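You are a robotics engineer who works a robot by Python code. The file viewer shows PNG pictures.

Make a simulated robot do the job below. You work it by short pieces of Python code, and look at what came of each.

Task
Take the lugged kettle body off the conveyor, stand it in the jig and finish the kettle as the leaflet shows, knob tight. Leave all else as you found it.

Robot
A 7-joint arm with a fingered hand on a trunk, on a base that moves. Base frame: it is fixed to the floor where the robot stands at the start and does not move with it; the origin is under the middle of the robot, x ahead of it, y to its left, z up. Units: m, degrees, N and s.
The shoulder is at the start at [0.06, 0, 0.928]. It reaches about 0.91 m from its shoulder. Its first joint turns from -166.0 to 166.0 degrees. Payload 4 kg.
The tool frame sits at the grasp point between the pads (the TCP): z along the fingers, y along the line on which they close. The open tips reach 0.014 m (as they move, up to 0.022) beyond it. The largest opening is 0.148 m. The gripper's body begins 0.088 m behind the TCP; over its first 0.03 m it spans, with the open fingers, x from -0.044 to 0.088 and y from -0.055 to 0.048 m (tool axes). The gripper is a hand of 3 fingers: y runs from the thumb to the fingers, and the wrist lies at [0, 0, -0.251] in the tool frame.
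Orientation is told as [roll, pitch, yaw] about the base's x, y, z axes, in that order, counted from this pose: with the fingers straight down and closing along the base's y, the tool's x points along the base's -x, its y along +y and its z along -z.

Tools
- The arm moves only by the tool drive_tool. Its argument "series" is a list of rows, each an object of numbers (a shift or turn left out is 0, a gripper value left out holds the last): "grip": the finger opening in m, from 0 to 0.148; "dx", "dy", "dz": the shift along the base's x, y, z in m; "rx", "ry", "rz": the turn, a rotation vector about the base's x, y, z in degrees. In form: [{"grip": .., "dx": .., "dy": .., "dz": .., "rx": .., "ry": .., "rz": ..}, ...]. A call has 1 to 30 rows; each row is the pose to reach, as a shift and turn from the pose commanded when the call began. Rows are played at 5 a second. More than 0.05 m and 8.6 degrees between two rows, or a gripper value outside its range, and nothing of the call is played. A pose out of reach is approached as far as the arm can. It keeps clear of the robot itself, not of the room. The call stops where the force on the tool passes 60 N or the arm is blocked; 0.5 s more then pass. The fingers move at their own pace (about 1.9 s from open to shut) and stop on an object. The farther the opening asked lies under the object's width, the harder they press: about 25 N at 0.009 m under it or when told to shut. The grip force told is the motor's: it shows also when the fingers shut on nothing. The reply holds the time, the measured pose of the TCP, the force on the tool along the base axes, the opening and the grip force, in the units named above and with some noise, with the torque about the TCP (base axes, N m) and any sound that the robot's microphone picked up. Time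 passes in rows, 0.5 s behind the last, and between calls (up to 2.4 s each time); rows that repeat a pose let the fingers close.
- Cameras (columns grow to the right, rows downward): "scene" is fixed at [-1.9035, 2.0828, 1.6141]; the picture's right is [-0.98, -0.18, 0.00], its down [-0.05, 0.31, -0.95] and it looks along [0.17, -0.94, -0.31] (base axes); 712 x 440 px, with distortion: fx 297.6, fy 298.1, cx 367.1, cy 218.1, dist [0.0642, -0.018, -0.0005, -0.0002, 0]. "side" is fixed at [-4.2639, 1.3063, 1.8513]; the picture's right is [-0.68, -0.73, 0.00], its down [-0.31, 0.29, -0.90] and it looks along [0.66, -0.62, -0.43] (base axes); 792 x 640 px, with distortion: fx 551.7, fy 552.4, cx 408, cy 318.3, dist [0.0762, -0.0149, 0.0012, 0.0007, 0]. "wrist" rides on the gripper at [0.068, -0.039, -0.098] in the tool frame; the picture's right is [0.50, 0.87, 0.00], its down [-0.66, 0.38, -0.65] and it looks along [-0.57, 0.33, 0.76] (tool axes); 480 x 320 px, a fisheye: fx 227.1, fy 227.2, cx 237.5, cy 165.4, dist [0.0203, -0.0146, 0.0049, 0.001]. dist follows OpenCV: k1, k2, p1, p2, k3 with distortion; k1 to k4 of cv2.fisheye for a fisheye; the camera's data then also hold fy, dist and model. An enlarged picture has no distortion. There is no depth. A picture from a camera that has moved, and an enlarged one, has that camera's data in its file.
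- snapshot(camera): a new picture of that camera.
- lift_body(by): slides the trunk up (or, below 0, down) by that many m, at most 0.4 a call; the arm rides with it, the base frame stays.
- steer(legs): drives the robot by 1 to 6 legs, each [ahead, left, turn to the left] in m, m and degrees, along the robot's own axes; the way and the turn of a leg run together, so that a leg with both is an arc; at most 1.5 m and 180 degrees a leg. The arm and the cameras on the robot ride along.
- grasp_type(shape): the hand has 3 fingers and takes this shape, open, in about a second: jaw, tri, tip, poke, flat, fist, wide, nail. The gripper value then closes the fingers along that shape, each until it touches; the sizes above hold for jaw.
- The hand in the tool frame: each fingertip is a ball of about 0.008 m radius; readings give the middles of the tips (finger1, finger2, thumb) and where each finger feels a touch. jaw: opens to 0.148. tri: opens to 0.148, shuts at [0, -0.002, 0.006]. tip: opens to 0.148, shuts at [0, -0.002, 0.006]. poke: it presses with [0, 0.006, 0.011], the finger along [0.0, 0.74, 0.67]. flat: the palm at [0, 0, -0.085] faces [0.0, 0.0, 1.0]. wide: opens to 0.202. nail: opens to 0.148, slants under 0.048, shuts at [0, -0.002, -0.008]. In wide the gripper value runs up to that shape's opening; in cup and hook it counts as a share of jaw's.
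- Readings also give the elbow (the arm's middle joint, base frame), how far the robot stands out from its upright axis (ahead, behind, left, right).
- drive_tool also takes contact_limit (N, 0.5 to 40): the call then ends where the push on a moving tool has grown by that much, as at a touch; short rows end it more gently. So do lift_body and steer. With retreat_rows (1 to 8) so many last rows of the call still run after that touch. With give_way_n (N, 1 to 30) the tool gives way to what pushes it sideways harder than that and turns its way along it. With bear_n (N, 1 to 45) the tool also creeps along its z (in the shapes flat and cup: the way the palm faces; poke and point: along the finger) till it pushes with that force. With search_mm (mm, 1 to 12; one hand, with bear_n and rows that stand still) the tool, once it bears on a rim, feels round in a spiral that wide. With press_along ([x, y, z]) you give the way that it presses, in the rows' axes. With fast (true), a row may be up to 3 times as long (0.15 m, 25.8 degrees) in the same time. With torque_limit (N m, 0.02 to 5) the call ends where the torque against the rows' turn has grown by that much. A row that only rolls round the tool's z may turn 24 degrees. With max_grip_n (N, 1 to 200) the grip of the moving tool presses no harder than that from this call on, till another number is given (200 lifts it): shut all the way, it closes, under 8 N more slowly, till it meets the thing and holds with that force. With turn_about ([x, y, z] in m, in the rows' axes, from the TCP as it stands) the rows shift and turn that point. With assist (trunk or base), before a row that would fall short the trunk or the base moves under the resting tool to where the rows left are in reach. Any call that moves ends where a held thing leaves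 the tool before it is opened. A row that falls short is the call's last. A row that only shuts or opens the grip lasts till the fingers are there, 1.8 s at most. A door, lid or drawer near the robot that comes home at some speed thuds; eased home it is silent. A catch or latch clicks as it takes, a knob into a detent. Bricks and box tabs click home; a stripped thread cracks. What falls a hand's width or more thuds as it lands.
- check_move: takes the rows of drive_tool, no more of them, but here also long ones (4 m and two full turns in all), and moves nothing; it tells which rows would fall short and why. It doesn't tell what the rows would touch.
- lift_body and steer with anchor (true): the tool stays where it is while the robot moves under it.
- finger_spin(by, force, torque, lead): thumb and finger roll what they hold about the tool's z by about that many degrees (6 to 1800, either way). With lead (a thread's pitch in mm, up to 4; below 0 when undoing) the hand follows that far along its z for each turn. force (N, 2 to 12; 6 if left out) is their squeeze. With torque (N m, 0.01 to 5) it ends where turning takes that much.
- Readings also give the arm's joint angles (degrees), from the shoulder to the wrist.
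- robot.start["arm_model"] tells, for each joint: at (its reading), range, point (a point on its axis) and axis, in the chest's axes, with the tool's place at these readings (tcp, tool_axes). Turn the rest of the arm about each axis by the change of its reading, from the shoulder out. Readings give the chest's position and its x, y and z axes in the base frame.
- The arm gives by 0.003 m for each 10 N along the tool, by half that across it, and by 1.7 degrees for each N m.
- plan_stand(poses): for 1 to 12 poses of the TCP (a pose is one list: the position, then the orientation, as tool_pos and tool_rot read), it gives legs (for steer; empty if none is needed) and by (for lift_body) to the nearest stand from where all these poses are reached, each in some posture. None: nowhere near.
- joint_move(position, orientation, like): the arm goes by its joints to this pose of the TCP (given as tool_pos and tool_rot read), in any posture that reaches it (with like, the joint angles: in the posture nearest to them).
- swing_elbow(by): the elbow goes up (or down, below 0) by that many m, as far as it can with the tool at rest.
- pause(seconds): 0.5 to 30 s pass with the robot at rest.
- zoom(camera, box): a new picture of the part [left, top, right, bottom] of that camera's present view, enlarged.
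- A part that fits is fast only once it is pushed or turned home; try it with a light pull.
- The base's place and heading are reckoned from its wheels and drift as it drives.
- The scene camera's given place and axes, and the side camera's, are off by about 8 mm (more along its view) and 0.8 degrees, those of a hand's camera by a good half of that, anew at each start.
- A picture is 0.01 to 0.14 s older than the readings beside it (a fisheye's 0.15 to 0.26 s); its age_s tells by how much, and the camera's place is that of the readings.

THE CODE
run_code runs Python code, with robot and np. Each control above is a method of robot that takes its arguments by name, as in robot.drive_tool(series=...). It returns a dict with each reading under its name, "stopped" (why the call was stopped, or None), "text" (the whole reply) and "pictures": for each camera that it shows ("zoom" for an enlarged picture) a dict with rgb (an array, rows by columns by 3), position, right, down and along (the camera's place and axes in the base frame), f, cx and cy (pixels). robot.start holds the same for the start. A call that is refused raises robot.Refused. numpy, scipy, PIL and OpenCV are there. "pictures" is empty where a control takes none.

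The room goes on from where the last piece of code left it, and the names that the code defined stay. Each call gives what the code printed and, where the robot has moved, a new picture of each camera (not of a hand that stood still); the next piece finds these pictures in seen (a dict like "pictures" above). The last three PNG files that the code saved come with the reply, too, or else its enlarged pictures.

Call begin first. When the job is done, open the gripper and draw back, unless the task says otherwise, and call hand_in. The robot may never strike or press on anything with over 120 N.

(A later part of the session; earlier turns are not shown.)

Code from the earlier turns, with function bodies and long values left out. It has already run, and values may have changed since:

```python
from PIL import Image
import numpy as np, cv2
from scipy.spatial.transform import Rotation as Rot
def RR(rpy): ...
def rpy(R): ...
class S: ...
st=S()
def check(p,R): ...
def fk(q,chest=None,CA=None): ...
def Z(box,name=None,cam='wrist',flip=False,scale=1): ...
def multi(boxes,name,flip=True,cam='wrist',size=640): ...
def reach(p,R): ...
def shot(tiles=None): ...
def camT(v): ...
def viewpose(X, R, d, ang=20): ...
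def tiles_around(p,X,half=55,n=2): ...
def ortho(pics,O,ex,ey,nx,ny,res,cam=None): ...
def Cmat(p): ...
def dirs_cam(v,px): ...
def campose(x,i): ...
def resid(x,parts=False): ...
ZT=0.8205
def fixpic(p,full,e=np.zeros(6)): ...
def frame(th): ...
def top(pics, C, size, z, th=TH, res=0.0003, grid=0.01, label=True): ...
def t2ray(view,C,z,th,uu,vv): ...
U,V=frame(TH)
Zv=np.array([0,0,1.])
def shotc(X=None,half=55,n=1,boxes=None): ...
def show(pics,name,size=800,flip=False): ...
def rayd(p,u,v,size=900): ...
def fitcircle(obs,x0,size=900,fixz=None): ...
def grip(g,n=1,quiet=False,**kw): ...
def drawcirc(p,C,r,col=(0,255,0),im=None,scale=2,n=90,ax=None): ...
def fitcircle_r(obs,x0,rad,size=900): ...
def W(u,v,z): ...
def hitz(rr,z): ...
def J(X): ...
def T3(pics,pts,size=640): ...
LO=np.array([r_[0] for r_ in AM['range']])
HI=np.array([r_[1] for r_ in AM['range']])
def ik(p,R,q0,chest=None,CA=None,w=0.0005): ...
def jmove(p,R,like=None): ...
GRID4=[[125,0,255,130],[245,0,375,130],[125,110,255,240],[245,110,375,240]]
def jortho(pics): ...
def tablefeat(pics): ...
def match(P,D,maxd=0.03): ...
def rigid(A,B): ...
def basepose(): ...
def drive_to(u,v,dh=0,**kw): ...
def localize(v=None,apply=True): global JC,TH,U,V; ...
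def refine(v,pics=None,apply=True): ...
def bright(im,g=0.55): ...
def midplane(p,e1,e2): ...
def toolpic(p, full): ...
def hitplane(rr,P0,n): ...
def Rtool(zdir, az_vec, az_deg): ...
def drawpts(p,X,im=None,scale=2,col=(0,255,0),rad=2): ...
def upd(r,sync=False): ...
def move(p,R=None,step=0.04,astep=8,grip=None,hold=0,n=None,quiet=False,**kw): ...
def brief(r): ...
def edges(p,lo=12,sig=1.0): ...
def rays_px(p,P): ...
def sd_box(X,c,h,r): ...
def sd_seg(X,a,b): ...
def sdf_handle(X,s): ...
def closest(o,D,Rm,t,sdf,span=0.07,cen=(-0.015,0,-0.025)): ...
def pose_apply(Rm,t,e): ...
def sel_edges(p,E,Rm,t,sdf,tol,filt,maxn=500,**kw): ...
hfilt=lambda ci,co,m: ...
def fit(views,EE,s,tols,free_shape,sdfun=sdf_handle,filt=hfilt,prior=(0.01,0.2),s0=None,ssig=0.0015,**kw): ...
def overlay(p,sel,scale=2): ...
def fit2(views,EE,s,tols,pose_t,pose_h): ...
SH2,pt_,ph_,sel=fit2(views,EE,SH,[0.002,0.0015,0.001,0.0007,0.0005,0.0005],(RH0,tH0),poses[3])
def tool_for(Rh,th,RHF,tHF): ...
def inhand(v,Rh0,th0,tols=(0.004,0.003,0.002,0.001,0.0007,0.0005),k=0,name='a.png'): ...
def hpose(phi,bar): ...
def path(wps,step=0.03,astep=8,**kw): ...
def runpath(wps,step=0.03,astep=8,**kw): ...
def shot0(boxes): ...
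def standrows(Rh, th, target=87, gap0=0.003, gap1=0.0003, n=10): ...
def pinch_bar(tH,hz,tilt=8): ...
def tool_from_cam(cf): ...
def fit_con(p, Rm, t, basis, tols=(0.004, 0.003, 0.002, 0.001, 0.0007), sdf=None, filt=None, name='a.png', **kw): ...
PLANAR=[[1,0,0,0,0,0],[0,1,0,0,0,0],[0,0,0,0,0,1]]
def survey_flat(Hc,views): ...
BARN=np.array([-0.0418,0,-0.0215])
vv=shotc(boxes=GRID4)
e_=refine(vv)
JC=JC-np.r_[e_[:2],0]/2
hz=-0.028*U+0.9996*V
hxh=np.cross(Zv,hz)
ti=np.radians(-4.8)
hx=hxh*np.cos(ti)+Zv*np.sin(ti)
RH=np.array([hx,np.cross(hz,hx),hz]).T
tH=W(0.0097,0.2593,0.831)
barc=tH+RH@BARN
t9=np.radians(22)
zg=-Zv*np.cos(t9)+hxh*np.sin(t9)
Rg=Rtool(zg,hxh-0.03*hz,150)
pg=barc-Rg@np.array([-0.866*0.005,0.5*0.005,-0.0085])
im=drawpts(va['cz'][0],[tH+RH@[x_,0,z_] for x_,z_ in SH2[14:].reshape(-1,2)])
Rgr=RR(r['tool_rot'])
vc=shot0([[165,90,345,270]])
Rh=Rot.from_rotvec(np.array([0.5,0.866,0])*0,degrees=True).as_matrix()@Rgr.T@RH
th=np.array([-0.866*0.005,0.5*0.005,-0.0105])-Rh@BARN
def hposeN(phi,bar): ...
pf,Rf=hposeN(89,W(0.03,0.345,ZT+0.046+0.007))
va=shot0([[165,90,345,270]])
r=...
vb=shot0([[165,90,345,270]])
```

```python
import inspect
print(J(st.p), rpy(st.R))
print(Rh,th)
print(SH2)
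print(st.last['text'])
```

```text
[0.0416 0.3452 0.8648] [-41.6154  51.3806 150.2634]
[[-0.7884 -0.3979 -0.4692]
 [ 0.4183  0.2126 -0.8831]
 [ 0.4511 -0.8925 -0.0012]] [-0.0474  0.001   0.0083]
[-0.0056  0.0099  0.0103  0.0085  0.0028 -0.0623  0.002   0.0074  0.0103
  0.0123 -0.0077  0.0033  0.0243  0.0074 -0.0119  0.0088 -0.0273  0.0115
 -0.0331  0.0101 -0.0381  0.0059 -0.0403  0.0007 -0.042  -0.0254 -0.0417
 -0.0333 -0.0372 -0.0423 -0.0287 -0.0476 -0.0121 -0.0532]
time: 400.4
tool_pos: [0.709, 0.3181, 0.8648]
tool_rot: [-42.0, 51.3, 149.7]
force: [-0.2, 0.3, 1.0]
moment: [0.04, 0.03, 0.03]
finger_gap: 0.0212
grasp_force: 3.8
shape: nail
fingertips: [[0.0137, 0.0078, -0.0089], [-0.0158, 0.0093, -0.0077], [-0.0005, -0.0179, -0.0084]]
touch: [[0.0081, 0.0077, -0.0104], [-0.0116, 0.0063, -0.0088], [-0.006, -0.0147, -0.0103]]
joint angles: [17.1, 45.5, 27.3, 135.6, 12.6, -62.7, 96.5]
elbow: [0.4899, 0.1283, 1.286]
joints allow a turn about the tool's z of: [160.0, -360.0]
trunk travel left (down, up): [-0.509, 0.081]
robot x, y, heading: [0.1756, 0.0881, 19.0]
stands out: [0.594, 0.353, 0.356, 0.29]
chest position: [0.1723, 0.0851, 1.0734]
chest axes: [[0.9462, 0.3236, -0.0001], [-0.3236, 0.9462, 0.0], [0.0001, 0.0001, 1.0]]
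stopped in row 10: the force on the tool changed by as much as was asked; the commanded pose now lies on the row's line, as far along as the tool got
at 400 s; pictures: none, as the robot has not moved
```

```python
v=shot0([[120,60,400,280]])
show([v['full'],v['z'][0]],'a.png') if False else None
Image.fromarray(v['z'][0]['rgb']).save('a.png')
a=Z([50,195,90,225],'b.png','scene');b=Z([30,175,75,210],'c.png','side')
```

```text
at 400 s; pictures: a.png, b.png, c.png
```

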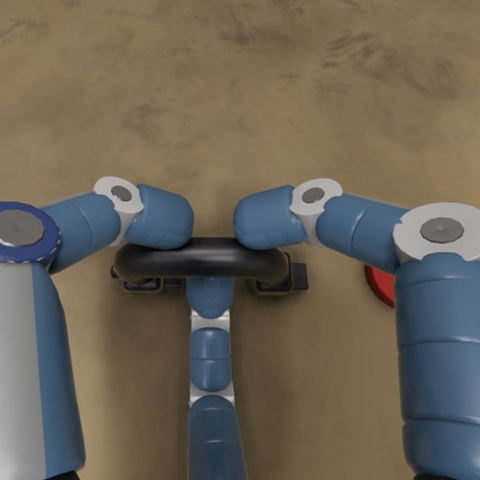

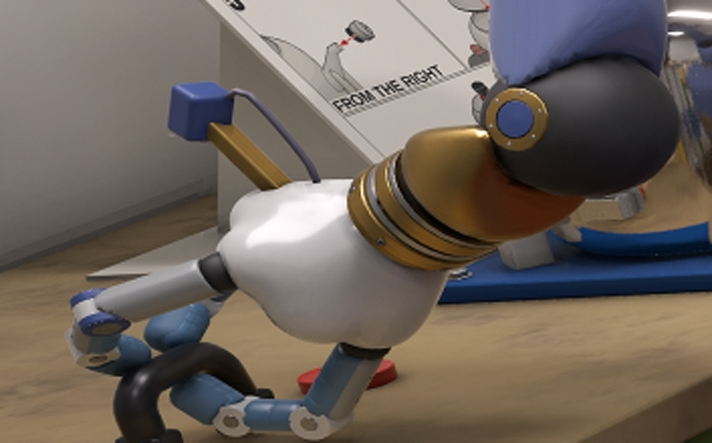

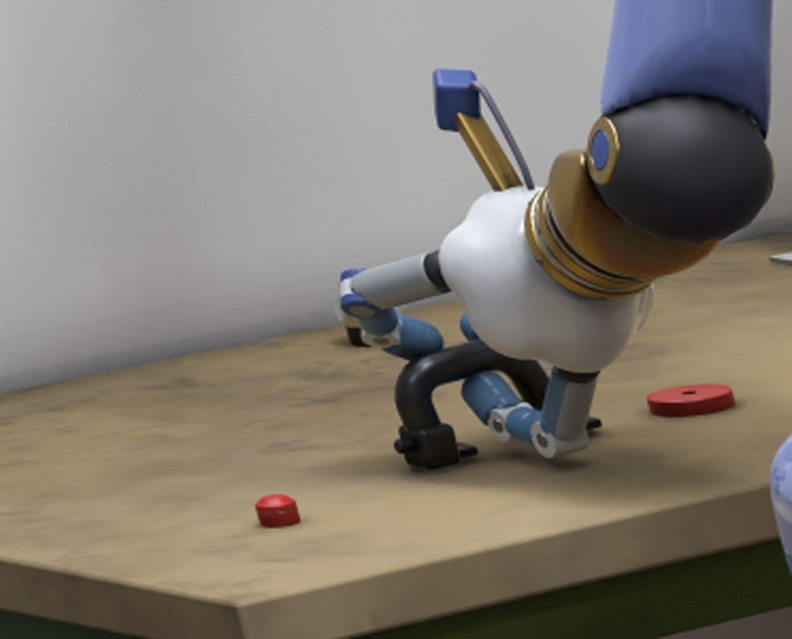

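```python
r=robot.drive_tool(series=[{'grip':0.022},{'grip':0.025},{'grip':0.028},{'grip':0.031},{'grip':0.031}]);upd(r);brief(r);print(r['fingertips'])
v=shot0([[120,60,400,280]])
Image.fromarray(v['z'][0]['rgb']).save('a.png')
a=Z([45,200,85,230],'b.png','scene');b=Z([40,185,70,210],'c.png','side')
```

```text
t 402.1 J [0.0424 0.3458 0.8649] rot [-42.1, 51.4, 149.7] F(uvz) [-0.1 -0.1  0.4] M [-0.   -0.04  0.01] gap 0.03 gf 0.0
[[0.0202, 0.0105, -0.0079], [-0.0203, 0.0114, -0.0082], [-0.0004, -0.022, -0.0076]]
at 402 s; pictures: scene, wrist, side, a.png, b.png, c.png
```

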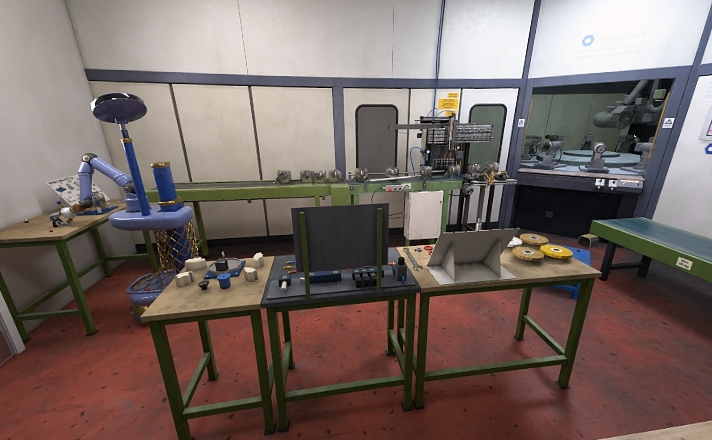

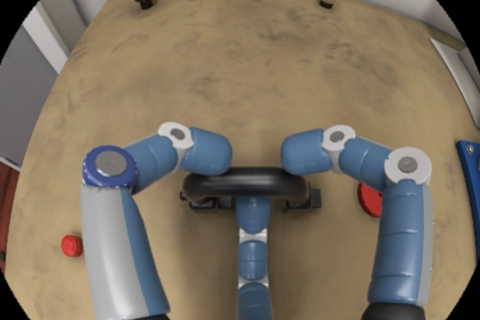

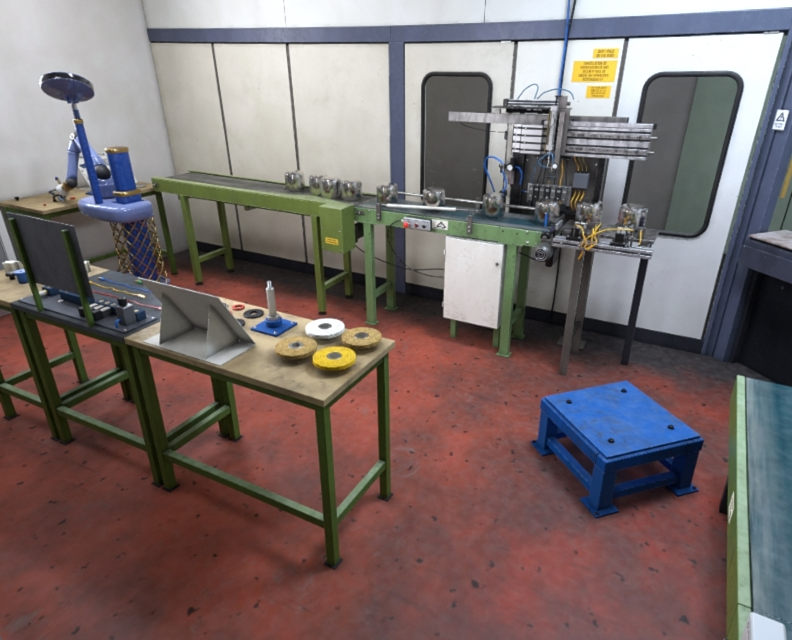

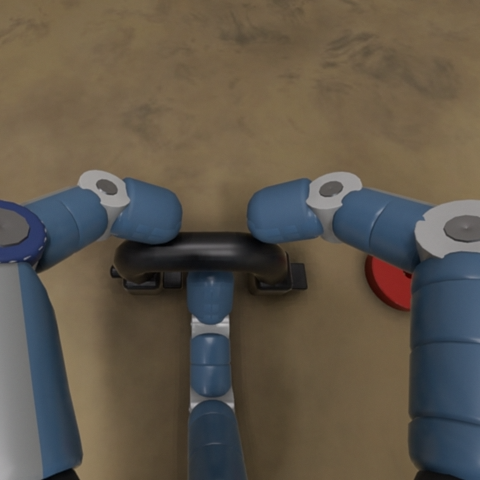

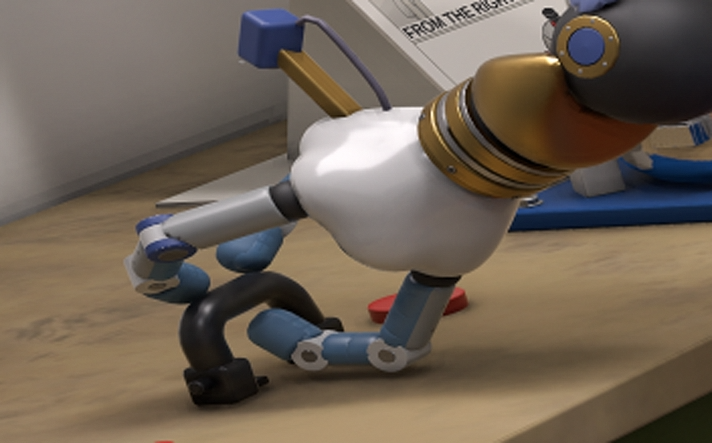

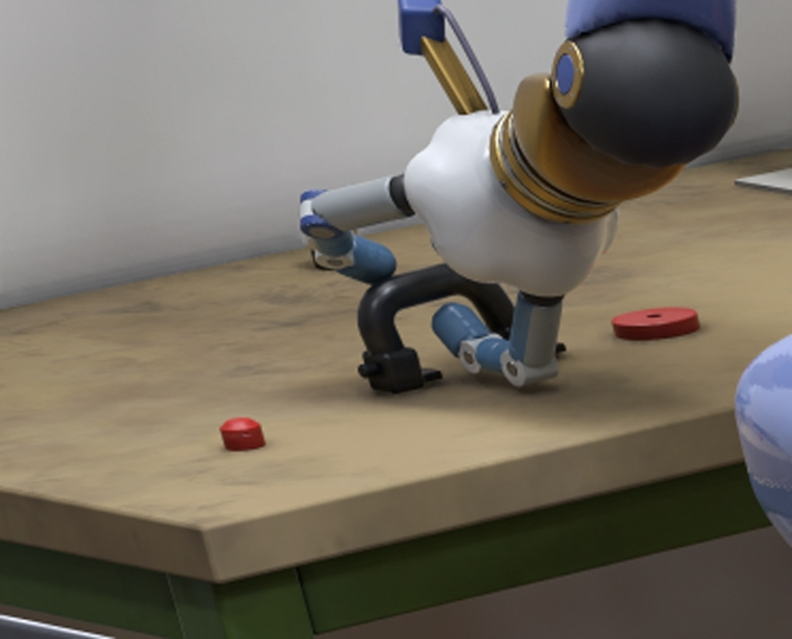

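```python
print(PLANAR)
Rw=RR(v['rot'])@Rh; tw=v['pos']+RR(v['rot'])@th
print(np.round(np.array([U,V,Zv])@Rw,3),J(tw))
# force upright
hz=Rw[:,2].copy();hz[2]=0;hz/=np.linalg.norm(hz);hx=-Zv;Rs=np.array([hx,np.cross(hz,hx),hz]).T;ts=tw.copy();ts[2]=ZT+0.0043
v=shotc(boxes=[[165,110,345,290]])
Rs,ts=fit_con(v['cz'][0],Rs,ts,PLANAR)
print(np.round(np.array([U,V,Zv])@Rs,3),J(ts))
Rt=RR(v['rot']);tips=np.array(st.last['fingertips'])
for d in (0,0.003,0.006,0.01,0.015,0.02,0.03):
    X=v['pos']+(tips-[0,0,d])@Rt.T
    print(d,np.round(sdf_handle((X-ts)@Rs,SH2)*1000,1))
print('bar in tool',(ts+Rs@BARN-v['pos'])@Rt)
```

```text
[[1, 0, 0, 0, 0, 0], [0, 1, 0, 0, 0, 0], [0, 0, 0, 0, 0, 1]]
[[-0.013 -1.     0.003]
 [ 0.003  0.003  1.   ]
 [-1.     0.013  0.003]] [0.0303 0.3673 0.8236]
n 468 mad 0.217
[[ 0.    -1.    -0.009]
 [ 0.    -0.009  1.   ]
 [-1.     0.     0.   ]] [0.0326 0.368  0.8248]
0 [10.  12.9  6.8]
0.003 [10.1 13.   6.8]
0.006 [10.7 13.5  7.5]
0.01 [12.1 14.8  9.2]
0.015 [14.7 17.2 12.3]
0.02 [18.  20.4 16. ]
0.03 [26.  27.9 24.6]
bar in tool [-0.0029  0.0008 -0.0093]
at 403 s; pictures: scene, wrist, side, a.png
```

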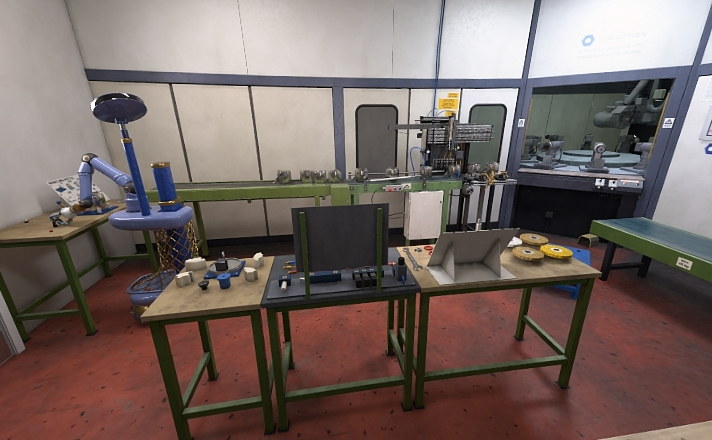

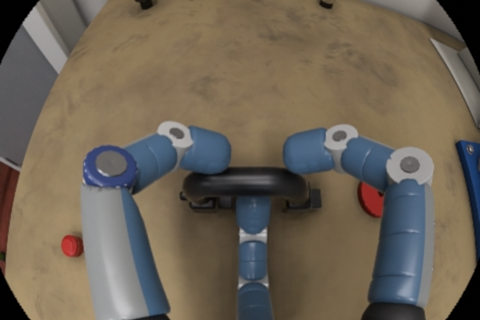

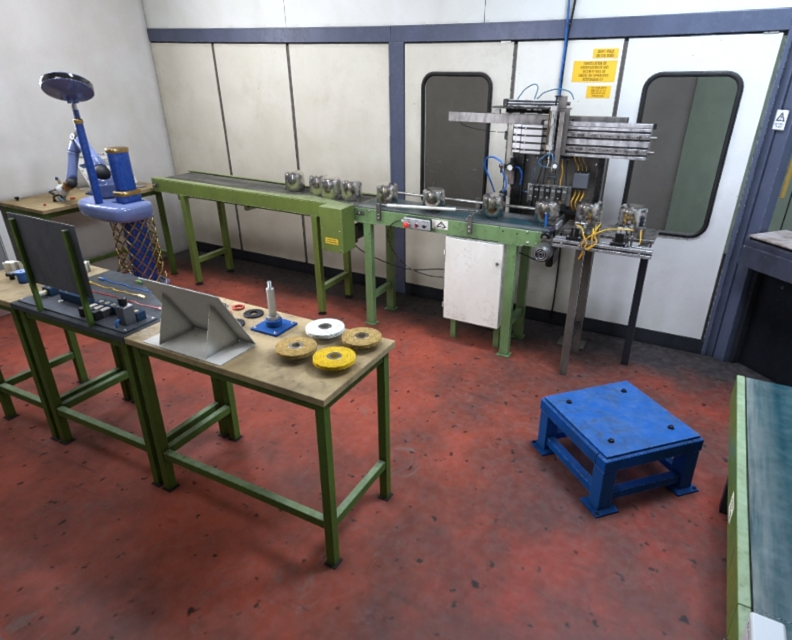

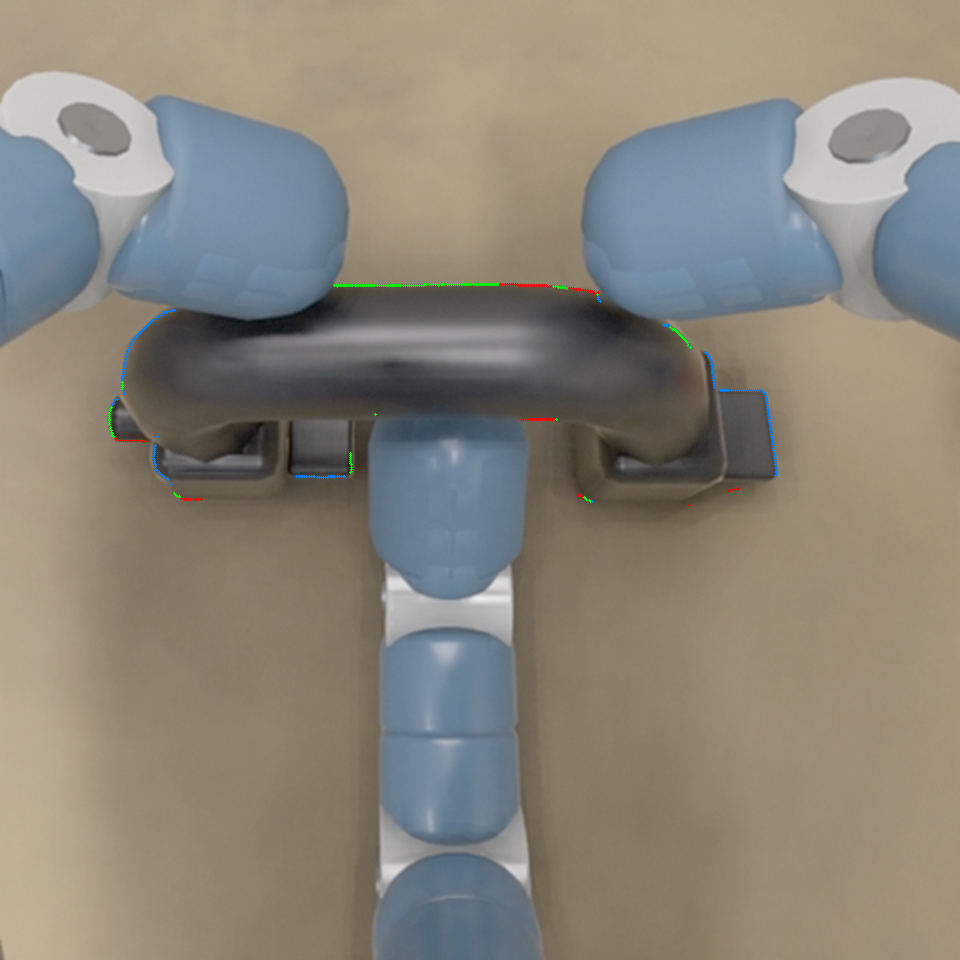

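```python
e=st.R@np.array([0.866,-0.5,0]);z=st.R[:,2]
p0=st.p.copy()
runpath([(p0+0.0018*e,st.R),(p0+0.002*e-0.006*z,st.R),(p0+0.002*e-0.015*z,st.R),(p0+0.002*e-0.03*z,st.R),(p0+0.004*e-0.06*z,st.R)],step=0.005)
v=shot0([[120,40,400,260]])
Image.fromarray(v['z'][0]['rgb']).save('a.png')
b=Z([40,185,70,210],'c.png','side')
```

```text
t 406.0 J [-0.0086  0.3466  0.8962] rot [-42.1, 51.4, 149.7] F(uvz) [ 0.3 -0.2 -0.1] M [ 0.03  0.02 -0.01] gap 0.0301 gf 0.0
at 406 s; pictures: scene, wrist, side, a.png, c.png
```

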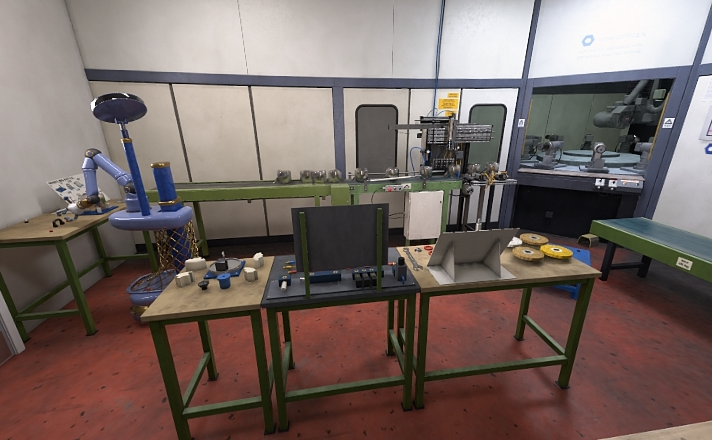

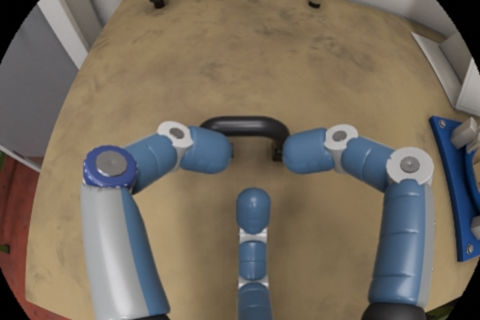

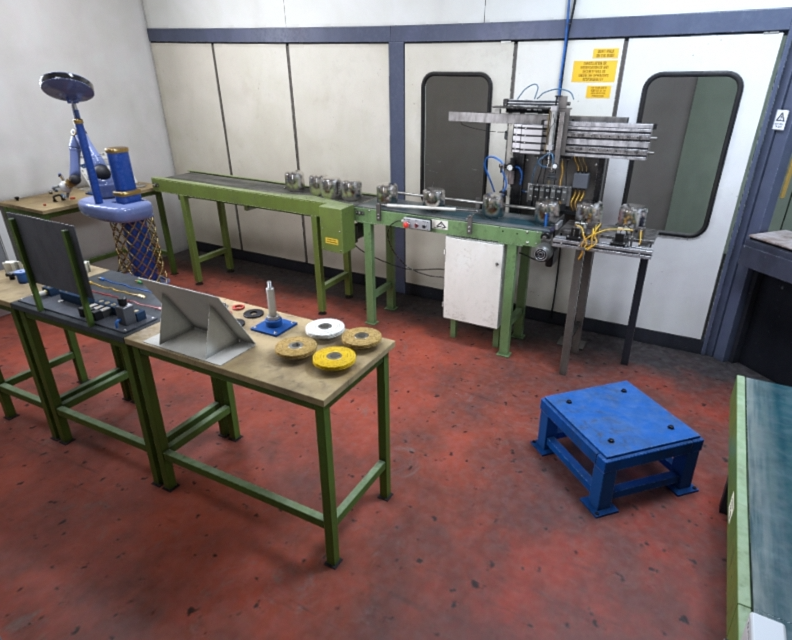

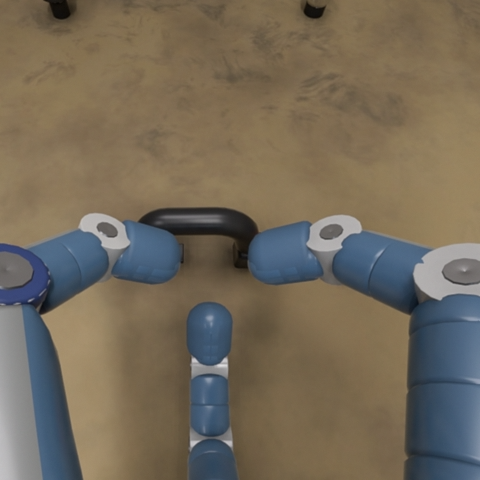

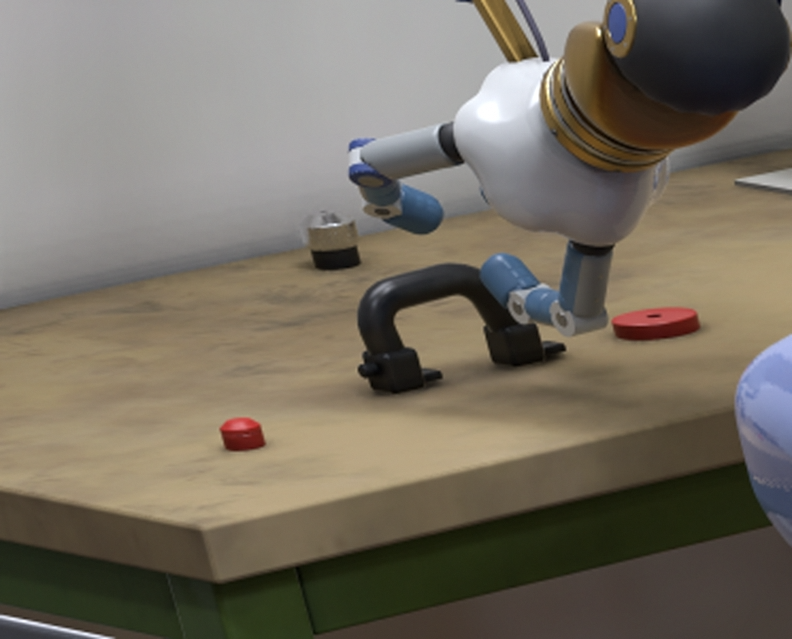

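```python
E_=np.array([np.cos(np.radians(30)),-0.5,0]);Z_=np.array([0,0,1.])
al=np.radians(10)
hx=np.sin(al)*E_+np.cos(al)*Z_;hy=np.cos(al)*E_-np.sin(al)*Z_
Rh_t=np.array([hx,hy,np.cross(hx,hy)]).T
th_t=-0.0045*E_-0.010*Z_-Rh_t@BARN
pg,Rg=tool_for(Rh_t,th_t,Rs,ts)
RHF=np.array([-V,U,Zv]).T;tHF=W(0.001,0.080,0.9355)
pf,Rf=tool_for(Rh_t,th_t,RHF,tHF)
print(J(pg),rpy(Rg),J(pf),rpy(Rf))
print(robot.plan_stand(poses=[list(map(float,np.r_[pg,rpy(Rg)])),list(map(float,np.r_[pf,rpy(Rf)]))])['text'])
print(st.last['joint angles'])
```

```text
[0.0301 0.3464 0.856 ] [  5.0384  -8.6492 -10.8753] [0.0037 0.1112 0.914 ] [  90.       30.     -170.9929]
legs: []
by: -0.1
[18.3, 37.6, 30.0, 146.5, 14.9, -65.9, 98.8]
at 406 s; pictures: scene, wrist, side
```

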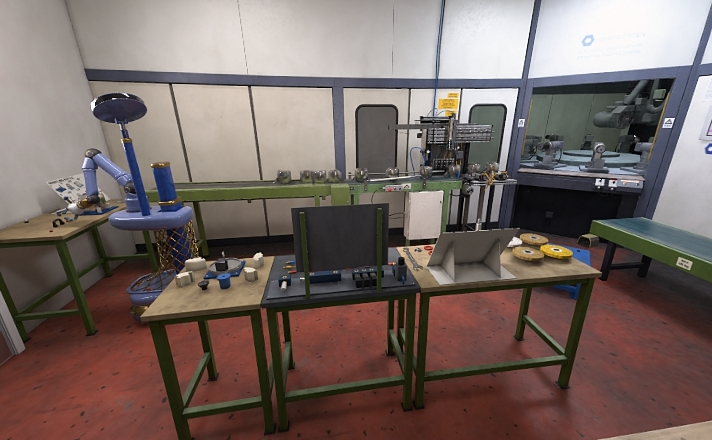

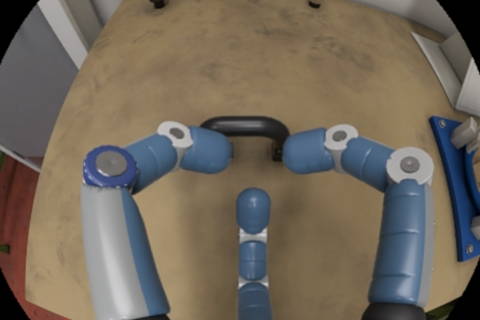

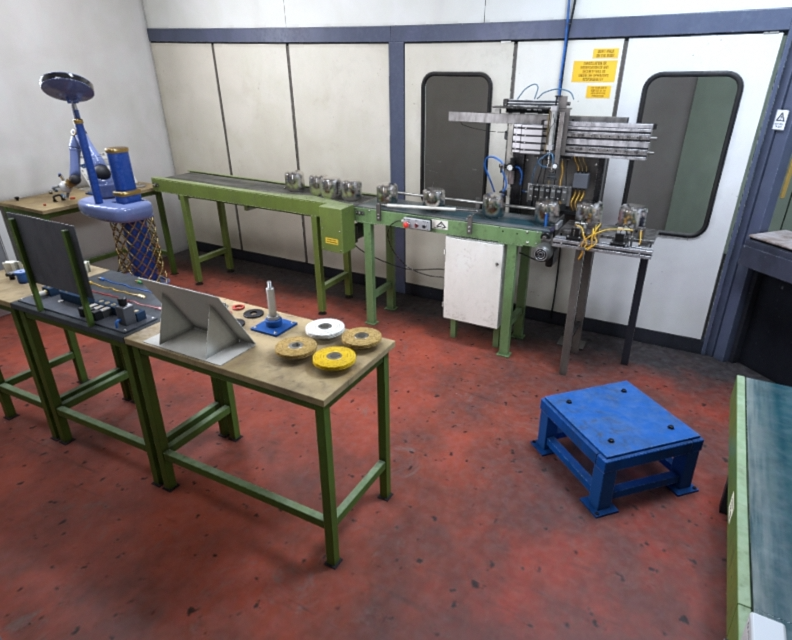

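```python
print(LO,HI)
def simpath(wps,q=None,p0=None,R0=None,n=6,pr=True):
    q=np.array(st.last['joint angles'] if q is None else q,float);pa=st.p if p0 is None else p0;Ra=st.R if R0 is None else R0
    for p,R in wps:
        rv=Rot.from_matrix(R@Ra.T).as_rotvec();worst=0
        for i in range(1,n+1):
            q,ep,er,pts=ik(pa+(p-pa)*i/n,Rot.from_rotvec(rv*i/n).as_matrix()@Ra,q);worst=max(worst,ep*1000+er)
        if pr: print(np.round(q),round(worst,2),'elbow',J(pts[3]),'wrist',J(pts[5]))
        pa,Ra=p,R
    return q
def rot(axis,deg): return Rot.from_rotvec(np.array(axis,float)/np.linalg.norm(axis)*deg,degrees=True).as_matrix()
Rdown=Rtool(-Zv,U,-30)
for s in (1,-1):
    w1=[(W(0.0,0.346,0.96),st.R),(W(0.03,0.346,0.96),Rdown),(W(0.03,0.346,0.96),rot(Zv,s*90)@Rdown),(pg+0.08*Zv,Rg),(pg,Rg)]
    q=simpath(w1)
    for s2 in (1,-1):
        print(' ->',s2)
        simpath([(pg+0.1*Zv,Rg),(pg+0.1*Zv,rot(Zv,s2*90)@Rg),(pg+0.1*Zv,rot(Zv,s2*179)@Rg),(pf+0.08*V+0.05*Zv,Rf),(pf,Rf)],q,pg,Rg)
```

```text
[-164.  -84. -147.    2. -164. -115. -172.] [164. 118. 147. 147. 164. 115. 172.]
[ 21.  22.  34. 146.  19. -51.  99.] 0.0 elbow [-0.3276  0.2621  1.3731] wrist [-0.2218  0.3462  1.0769]
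[ 32.  47.  60.  87. 138. -71. -26.] 0.0 elbow [-0.2445  0.1896  1.2894] wrist [0.0299 0.3461 1.2107]
[  37.   57.   75.   87.  124.  -80. -108.] 0.0 elbow [-0.2303  0.1541  1.2484] wrist [0.0299 0.346  1.2107]
[  44.   78.   97.  106.   90.  -89. -172.] 20.89 elbow [-0.2211  0.0963  1.1486] wrist [-0.0405  0.3657  1.1761]
[  44.   73.   80.  107.   90.  -72. -172.] 19.8 elbow [-0.2217  0.1026  1.1657] wrist [-0.036   0.3609  1.097 ]
 -> 1
[  44.   79.  101.  105.   90.  -93. -172.] 22.56 elbow [-0.2187  0.0981  1.1451] wrist [-0.0414  0.3663  1.196 ]
[  20.   36.   30.   87.   -9.   60. -141.] 47.82 elbow [-0.2638  0.2391  1.3262] wrist [0.0306 0.3028 1.2029]
[  34.   90.  112.   88.  -87.  115. -172.] 42.97 elbow [-0.1819  0.1417  1.0858] wrist [0.025  0.3631 1.2047]
[  -1.   63.   21.   86.  -84.  115. -172.] 41.02 elbow [-0.1665  0.3198  1.1978] wrist [0.0199 0.439  0.9591]
[   6.   68.   18.   85.  -90.  109. -172.] 21.29 elbow [-0.1561  0.279   1.1669] wrist [0.0262 0.3604 0.9097]
 -> -1
[  44.   79.  101.  105.   90.  -93. -172.] 22.56 elbow [-0.2187  0.0981  1.1451] wrist [-0.0414  0.3663  1.196 ]
[  33.   75.   94.   86.   99. -103.  -98.] 0.0 elbow [-0.1898  0.1527  1.1644] wrist [0.0297 0.39   1.2029]
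[  32.   74.   90.   74.  113. -102.  -18.] 0.0 elbow [-0.1887  0.1578  1.1687] wrist [0.0735 0.3476 1.2029]
[  -4.   64.   17.   79.   98. -115.   -3.] 0.0 elbow [-0.1637  0.3315  1.1879] wrist [0.0471 0.4381 0.964 ]
[   3.   69.   14.   79.   94. -107.   -0.] 0.0 elbow [-0.154   0.2931  1.1615] wrist [0.0471 0.3581 0.914 ]
[ 21.  22.  34. 146.  19. -51.  99.] 0.0 elbow [-0.3276  0.2621  1.3731] wrist [-0.2218  0.3462  1.0769]
[ 32.  47.  60.  87. 138. -71. -26.] 0.0 elbow [-0.2445  0.1896  1.2894] wrist [0.0299 0.3461 1.2107]
[ 22.  39.  41.  87. 153. -65.  54.] 0.0 elbow [-0.2562  0.2342  1.3182] wrist [0.0299 0.3461 1.2107]
[ 10.  30.  20. 100. 164. -43. 137.] 0.0 elbow [-0.2852  0.2793  1.3491] wrist [-0.0134  0.3462  1.1829]
[  7.  38.  16. 102. 160. -33. 141.] 0.0 elbow [-0.2483  0.2827  1.3191] wrist [-0.0134  0.3462  1.1029]
 -> 1
[ 11.  28.  22.  98. 164. -46. 137.] 0.0 elbow [-0.293   0.2765  1.3543] wrist [-0.0134  0.3462  1.2029]
[ 31.  42.  48.  87. 157. -62.  49.] 0.0 elbow [-0.259   0.1973  1.3078] wrist [0.0305 0.303  1.2029]
[ 27.  55.  61.  74. 138. -85. -28.] 0.0 elbow [-0.2121  0.1981  1.2525] wrist [0.0736 0.3461 1.2029]
[  -4.   64.   17.   79.   98. -115.   -3.] 0.0 elbow [-0.1637  0.3315  1.1879] wrist [0.0471 0.4381 0.964 ]
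[   3.   69.   14.   79.   94. -107.   -0.] 0.0 elbow [-0.154   0.2931  1.1615] wrist [0.0471 0.3581 0.914 ]
 -> -1
[ 11.  28.  22.  98. 164. -46. 137.] 0.0 elbow [-0.293   0.2765  1.3543] wrist [-0.0134  0.3462  1.2029]
[ 19.  37.  26.  83. 164. -62. 172.] 112.03 elbow [-0.2583  0.2379  1.321 ] wrist [0.0438 0.2785 1.2069]
[   9.   79.   12.    2.  164. -115.  172.] 279.43 elbow [-0.1464  0.2564  1.1034] wrist [0.1629 0.2041 1.1903]
[ -12.   87.  -79.    2.  164. -115.  172.] 305.63 elbow [-0.1439  0.3318  1.0821] wrist [0.1687 0.4203 1.1018]
[ 32.  80.  22.   2. 164. -75. 172.] 364.93 elbow [-0.1881  0.1315  1.0965] wrist [ 0.0743 -0.0448  1.174 ]
at 406 s; pictures: none, as the robot has not moved
```

```python
runpath([(W(0.0,0.346,0.96),st.R),(W(0.03,0.346,0.96),Rdown)],step=0.03,astep=7);print(st.last['joint angles'])
runpath([(W(0.03,0.346,0.96),rot(Zv,-90)@Rdown),(pg+0.09*Zv,Rg)],step=0.03,astep=8);print(st.last['joint angles'])
grip(0.042,quiet=True)
move(pg-0.05*Rg[:,2],Rg,step=0.02)
v=shotc(boxes=[[165,40,345,220]])
R1,t1=fit_con(v['cz'][0],Rs,ts,PLANAR)
print(np.round(np.array([U,V,Zv])@R1,3),J(t1),st.last['joint angles'])
```

```text
t 409.6 J [0.0286 0.3471 0.9605] rot [0.0, 0.3, 169.1] F(uvz) [-0.5 -0.7  0. ] M [ 0.02 -0.03  0.  ] gap 0.0301 gf 0.0
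[-34.8, 40.0, -44.9, 86.6, 29.7, 65.7, 104.1]
would fall short: row 13, 14, 15, 16, 17, 18, 19, 20, 21, 22, 23, 24 (row 13: joint 7 at its end (1 is at the shoulder); short by 0.0 m and 4.0 degrees; another posture of the arm reaches the last pose; with assist the robot looks for a place from which the rows are in reach)
[-34.8, 40.0, -44.9, 86.6, 29.7, 65.7, 104.1]
t 413.6 J [0.0256 0.3485 0.9296] rot [-1.4, -7.6, 70.5] F(uvz) [ 0.1 -0.4  0.1] M [-0.02 -0.   -0.01] gap 0.0401 gf 0.0
  >> ['out of reach, approached as far as the arm can: row 14 (row 14: joint 7 at its end (1 is at the shoulder); short by 0.003 m and 11.0 degrees)']
n 496 mad 0.169
[[ 0.    -1.    -0.006]
 [ 0.    -0.006  1.   ]
 [-1.     0.     0.   ]] [0.0318 0.3681 0.8248] [-51.2, 81.0, -98.4, 97.0, 87.7, 96.9, 172.4]
at 414 s; pictures: scene, wrist, side, a.png
```

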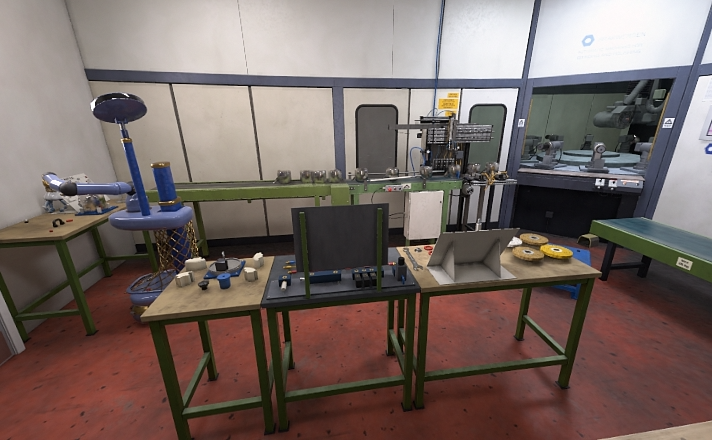

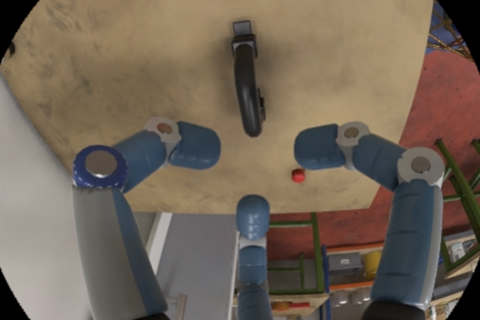

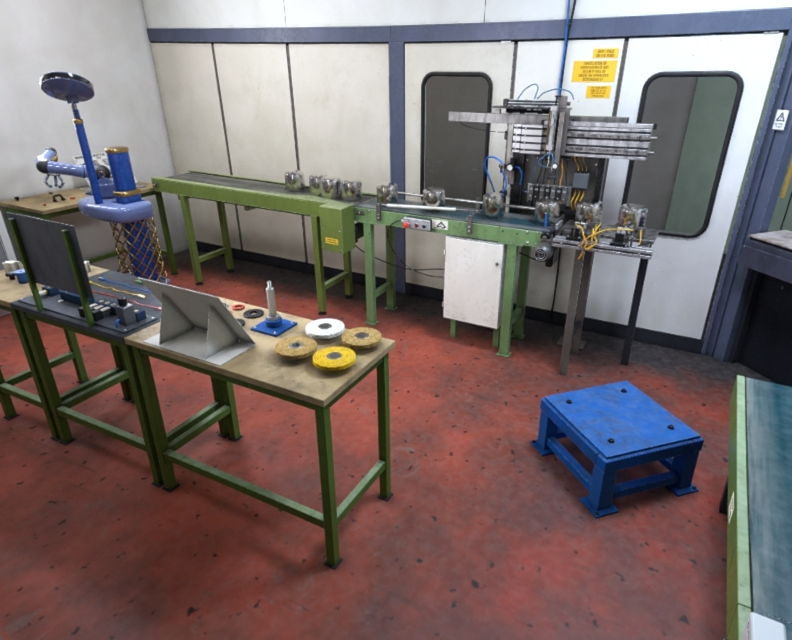

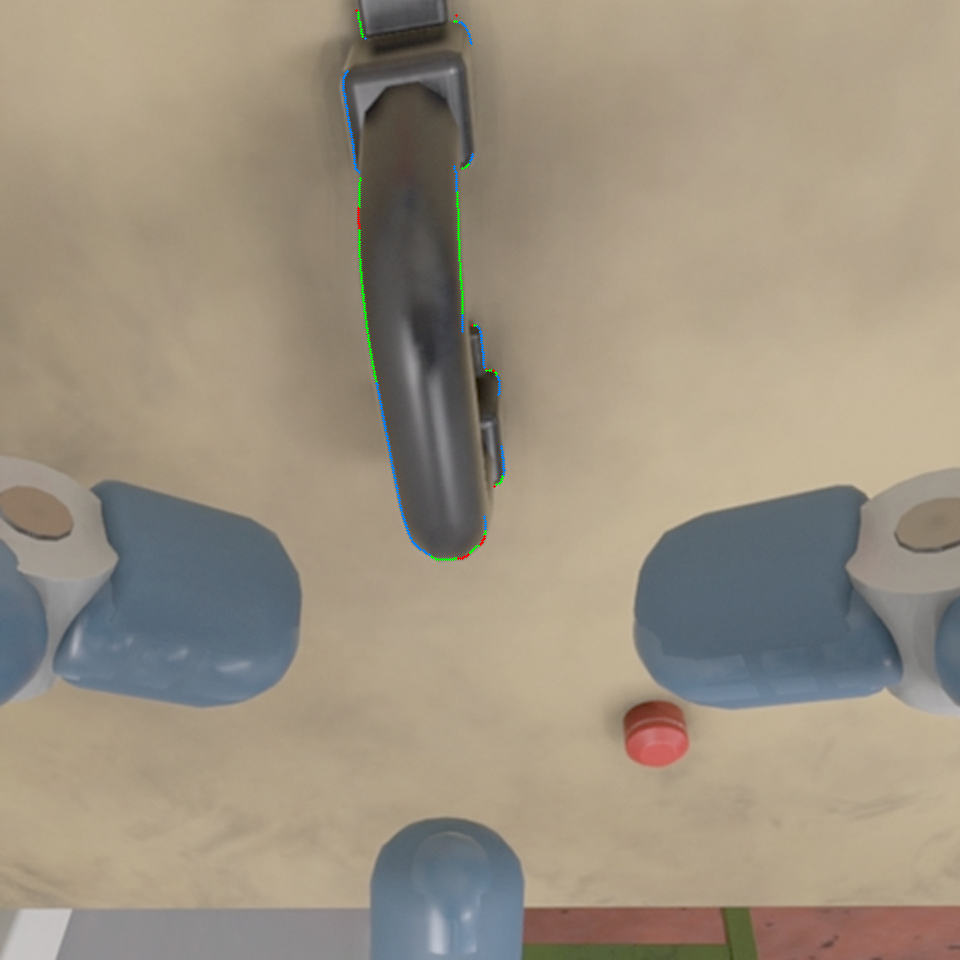

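```python
def runpath(wps,step=0.03,astep=8,**kw):
    rows=path(wps,step,astep);assert len(rows)<=30,len(rows)
    t=robot.check_move(series=rows)['text'].split('\n')[0]
    if not t.startswith('every'): raise RuntimeError(t)
    r=robot.drive_tool(series=rows,**kw);st.last=r;st.p,st.R=np.array(wps[-1][0]),wps[-1][1]
    if r['stopped']: upd(r,True)
    brief(r);return r
upd(st.last,True)
Rh_t=np.array([hx,-hy,np.cross(hx,-hy)]).T
th_t=-0.0045*E_-0.010*Z_-Rh_t@BARN
Rs,ts=R1,t1
pg,Rg=tool_for(Rh_t,th_t,Rs,ts);pf,Rf=tool_for(Rh_t,th_t,RHF,tHF)
print(J(pg),rpy(Rg),J(pf),rpy(Rf))
runpath([(st.p+0.02*Zv,st.R),(pg-0.09*Rg[:,2],Rg),(pg-0.05*Rg[:,2],Rg)],step=0.02,astep=7);print(st.last['joint angles'])
simpath([(pg,Rg),(pg+0.1*Zv,Rg),(pg+0.1*Zv,rot(Zv,90)@Rg),(pg+0.1*Zv,rot(Zv,179)@Rg),(pf+0.08*V+0.05*Zv,Rf),(pf,Rf)])
v=shotc(boxes=[[165,40,345,220]])
R1,t1=fit_con(v['cz'][0],Rs,ts,PLANAR)
print(np.round(np.array([U,V,Zv])@R1,3),J(t1),st.last['joint angles'])
```

```text
[0.0346 0.3466 0.856 ] [  5.0384  -8.6492 168.9656] [-0.0017  0.1112  0.914 ] [-90.     -30.      29.0071]
Traceback (most recent call last):
  File "code88", line 14, in <module>
    runpath([(st.p+0.02*Zv,st.R),(pg-0.09*Rg[:,2],Rg),(pg-0.05*Rg[:,2],Rg)],step=0.02,astep=7);print(st.last['joint angles'])
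    ~~~~~~~^^^^^^^^^^^^^^^^^^^^^^^^^^^^^^^^^^^^^^^^^^^^^^^^^^^^^^^^^^^^^^^^^^^^^^^^^^^^^^^^^^^
  File "code88", line 4, in runpath
    if not t.startswith('every'): raise RuntimeError(t)
                                  ^^^^^^^^^^^^^^^^^^^^^
RuntimeError: would fall short: row 2 (row 2: joint 7 at its end (1 is at the shoulder); short by 0.009 m and 0.0 degrees; another posture of the arm reaches the last pose; with assist the robot looks for a place from which the rows are in reach)
at 414 s; pictures: scene, wrist, side
```

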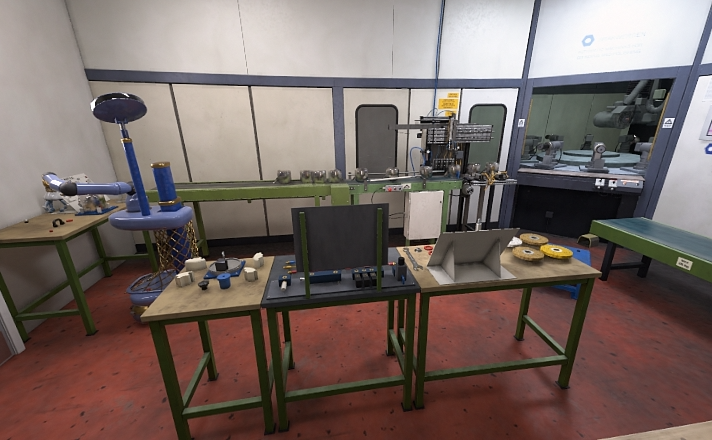

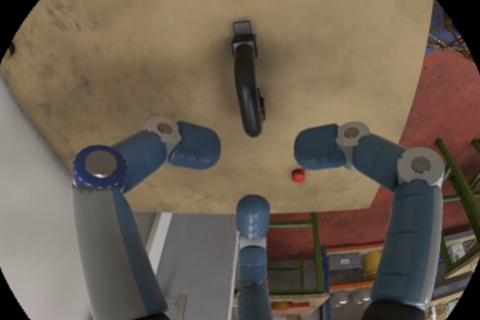

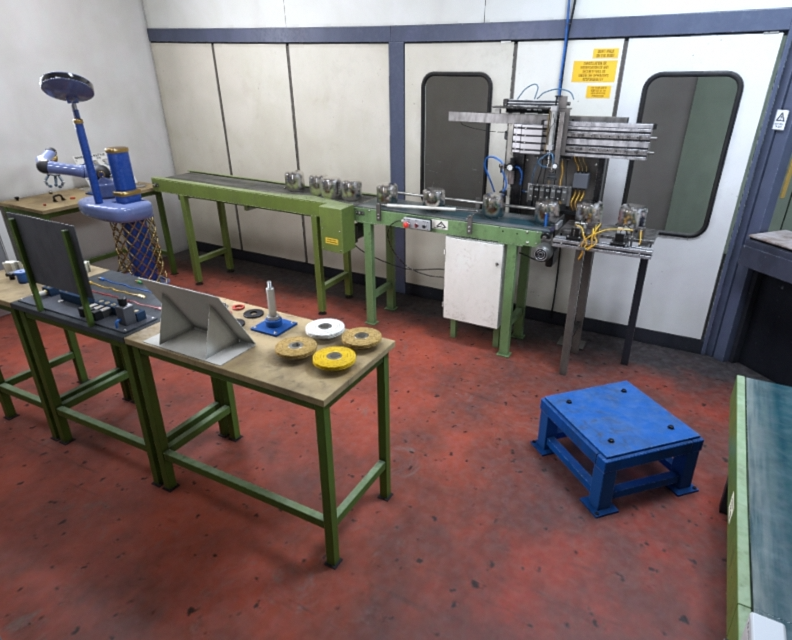

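```python
runpath([(st.p+0.015*Zv,rot(Zv,30)@st.R),(pg-0.09*Rg[:,2],Rg),(pg-0.05*Rg[:,2],Rg)],step=0.02,astep=7);print(st.last['joint angles'])
simpath([(pg,Rg),(pg+0.1*Zv,Rg),(pg+0.1*Zv,rot(Zv,90)@Rg),(pg+0.1*Zv,rot(Zv,179)@Rg),(pf+0.08*V+0.05*Zv,Rf),(pf,Rf)])
v=shotc(boxes=[[165,40,345,220]])
R1,t1=fit_con(v['cz'][0],Rs,ts,PLANAR)
print(np.round(np.array([U,V,Zv])@R1,3),J(t1),st.last['joint angles'])
```

```text
t 418.1 J [0.0422 0.3449 0.9051] rot [5.0, -8.2, 169.0] F(uvz) [-0.2 -0.6 -0.8] M [-0.01 -0.01 -0.01] gap 0.0401 gf 0.1
[-41.0, 75.5, -83.9, 73.8, 69.2, 96.4, 87.5]
[-42.  79. -81.  77.  72.  92.  86.] 0.0 elbow [-0.2104  0.4954  1.1286] wrist [0.0781 0.3468 1.1029]
[-41.  71. -87.  72.  66. 101.  88.] 0.0 elbow [-0.2163  0.4832  1.1764] wrist [0.0781 0.3468 1.2029]
[-52.  64. -81.  84.  54.  80.   2.] 0.0 elbow [-0.2649  0.5175  1.2152] wrist [0.0343 0.39   1.2029]
[-49.  44. -65.  97.  48.  59. -89.] 0.0 elbow [-0.2958  0.4648  1.3018] wrist [-0.0089  0.347   1.2029]
[-69. 106. -86. 103.  17.  46. -60.] 0.0 elbow [-0.3333  0.5893  0.974 ] wrist [-0.0452  0.4381  0.9641]
[-62. 112. -82. 103.  21.  36. -57.] 0.0 elbow [-0.3021  0.5563  0.9399] wrist [-0.0452  0.3581  0.9141]
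n 500 mad 0.192
[[ 0.   -1.   -0.01]
 [ 0.   -0.01  1.  ]
 [-1.    0.    0.  ]] [0.0306 0.3676 0.8248] [-41.0, 75.5, -83.9, 73.8, 69.2, 96.4, 87.5]
at 419 s; pictures: scene, wrist, side, a.png
```

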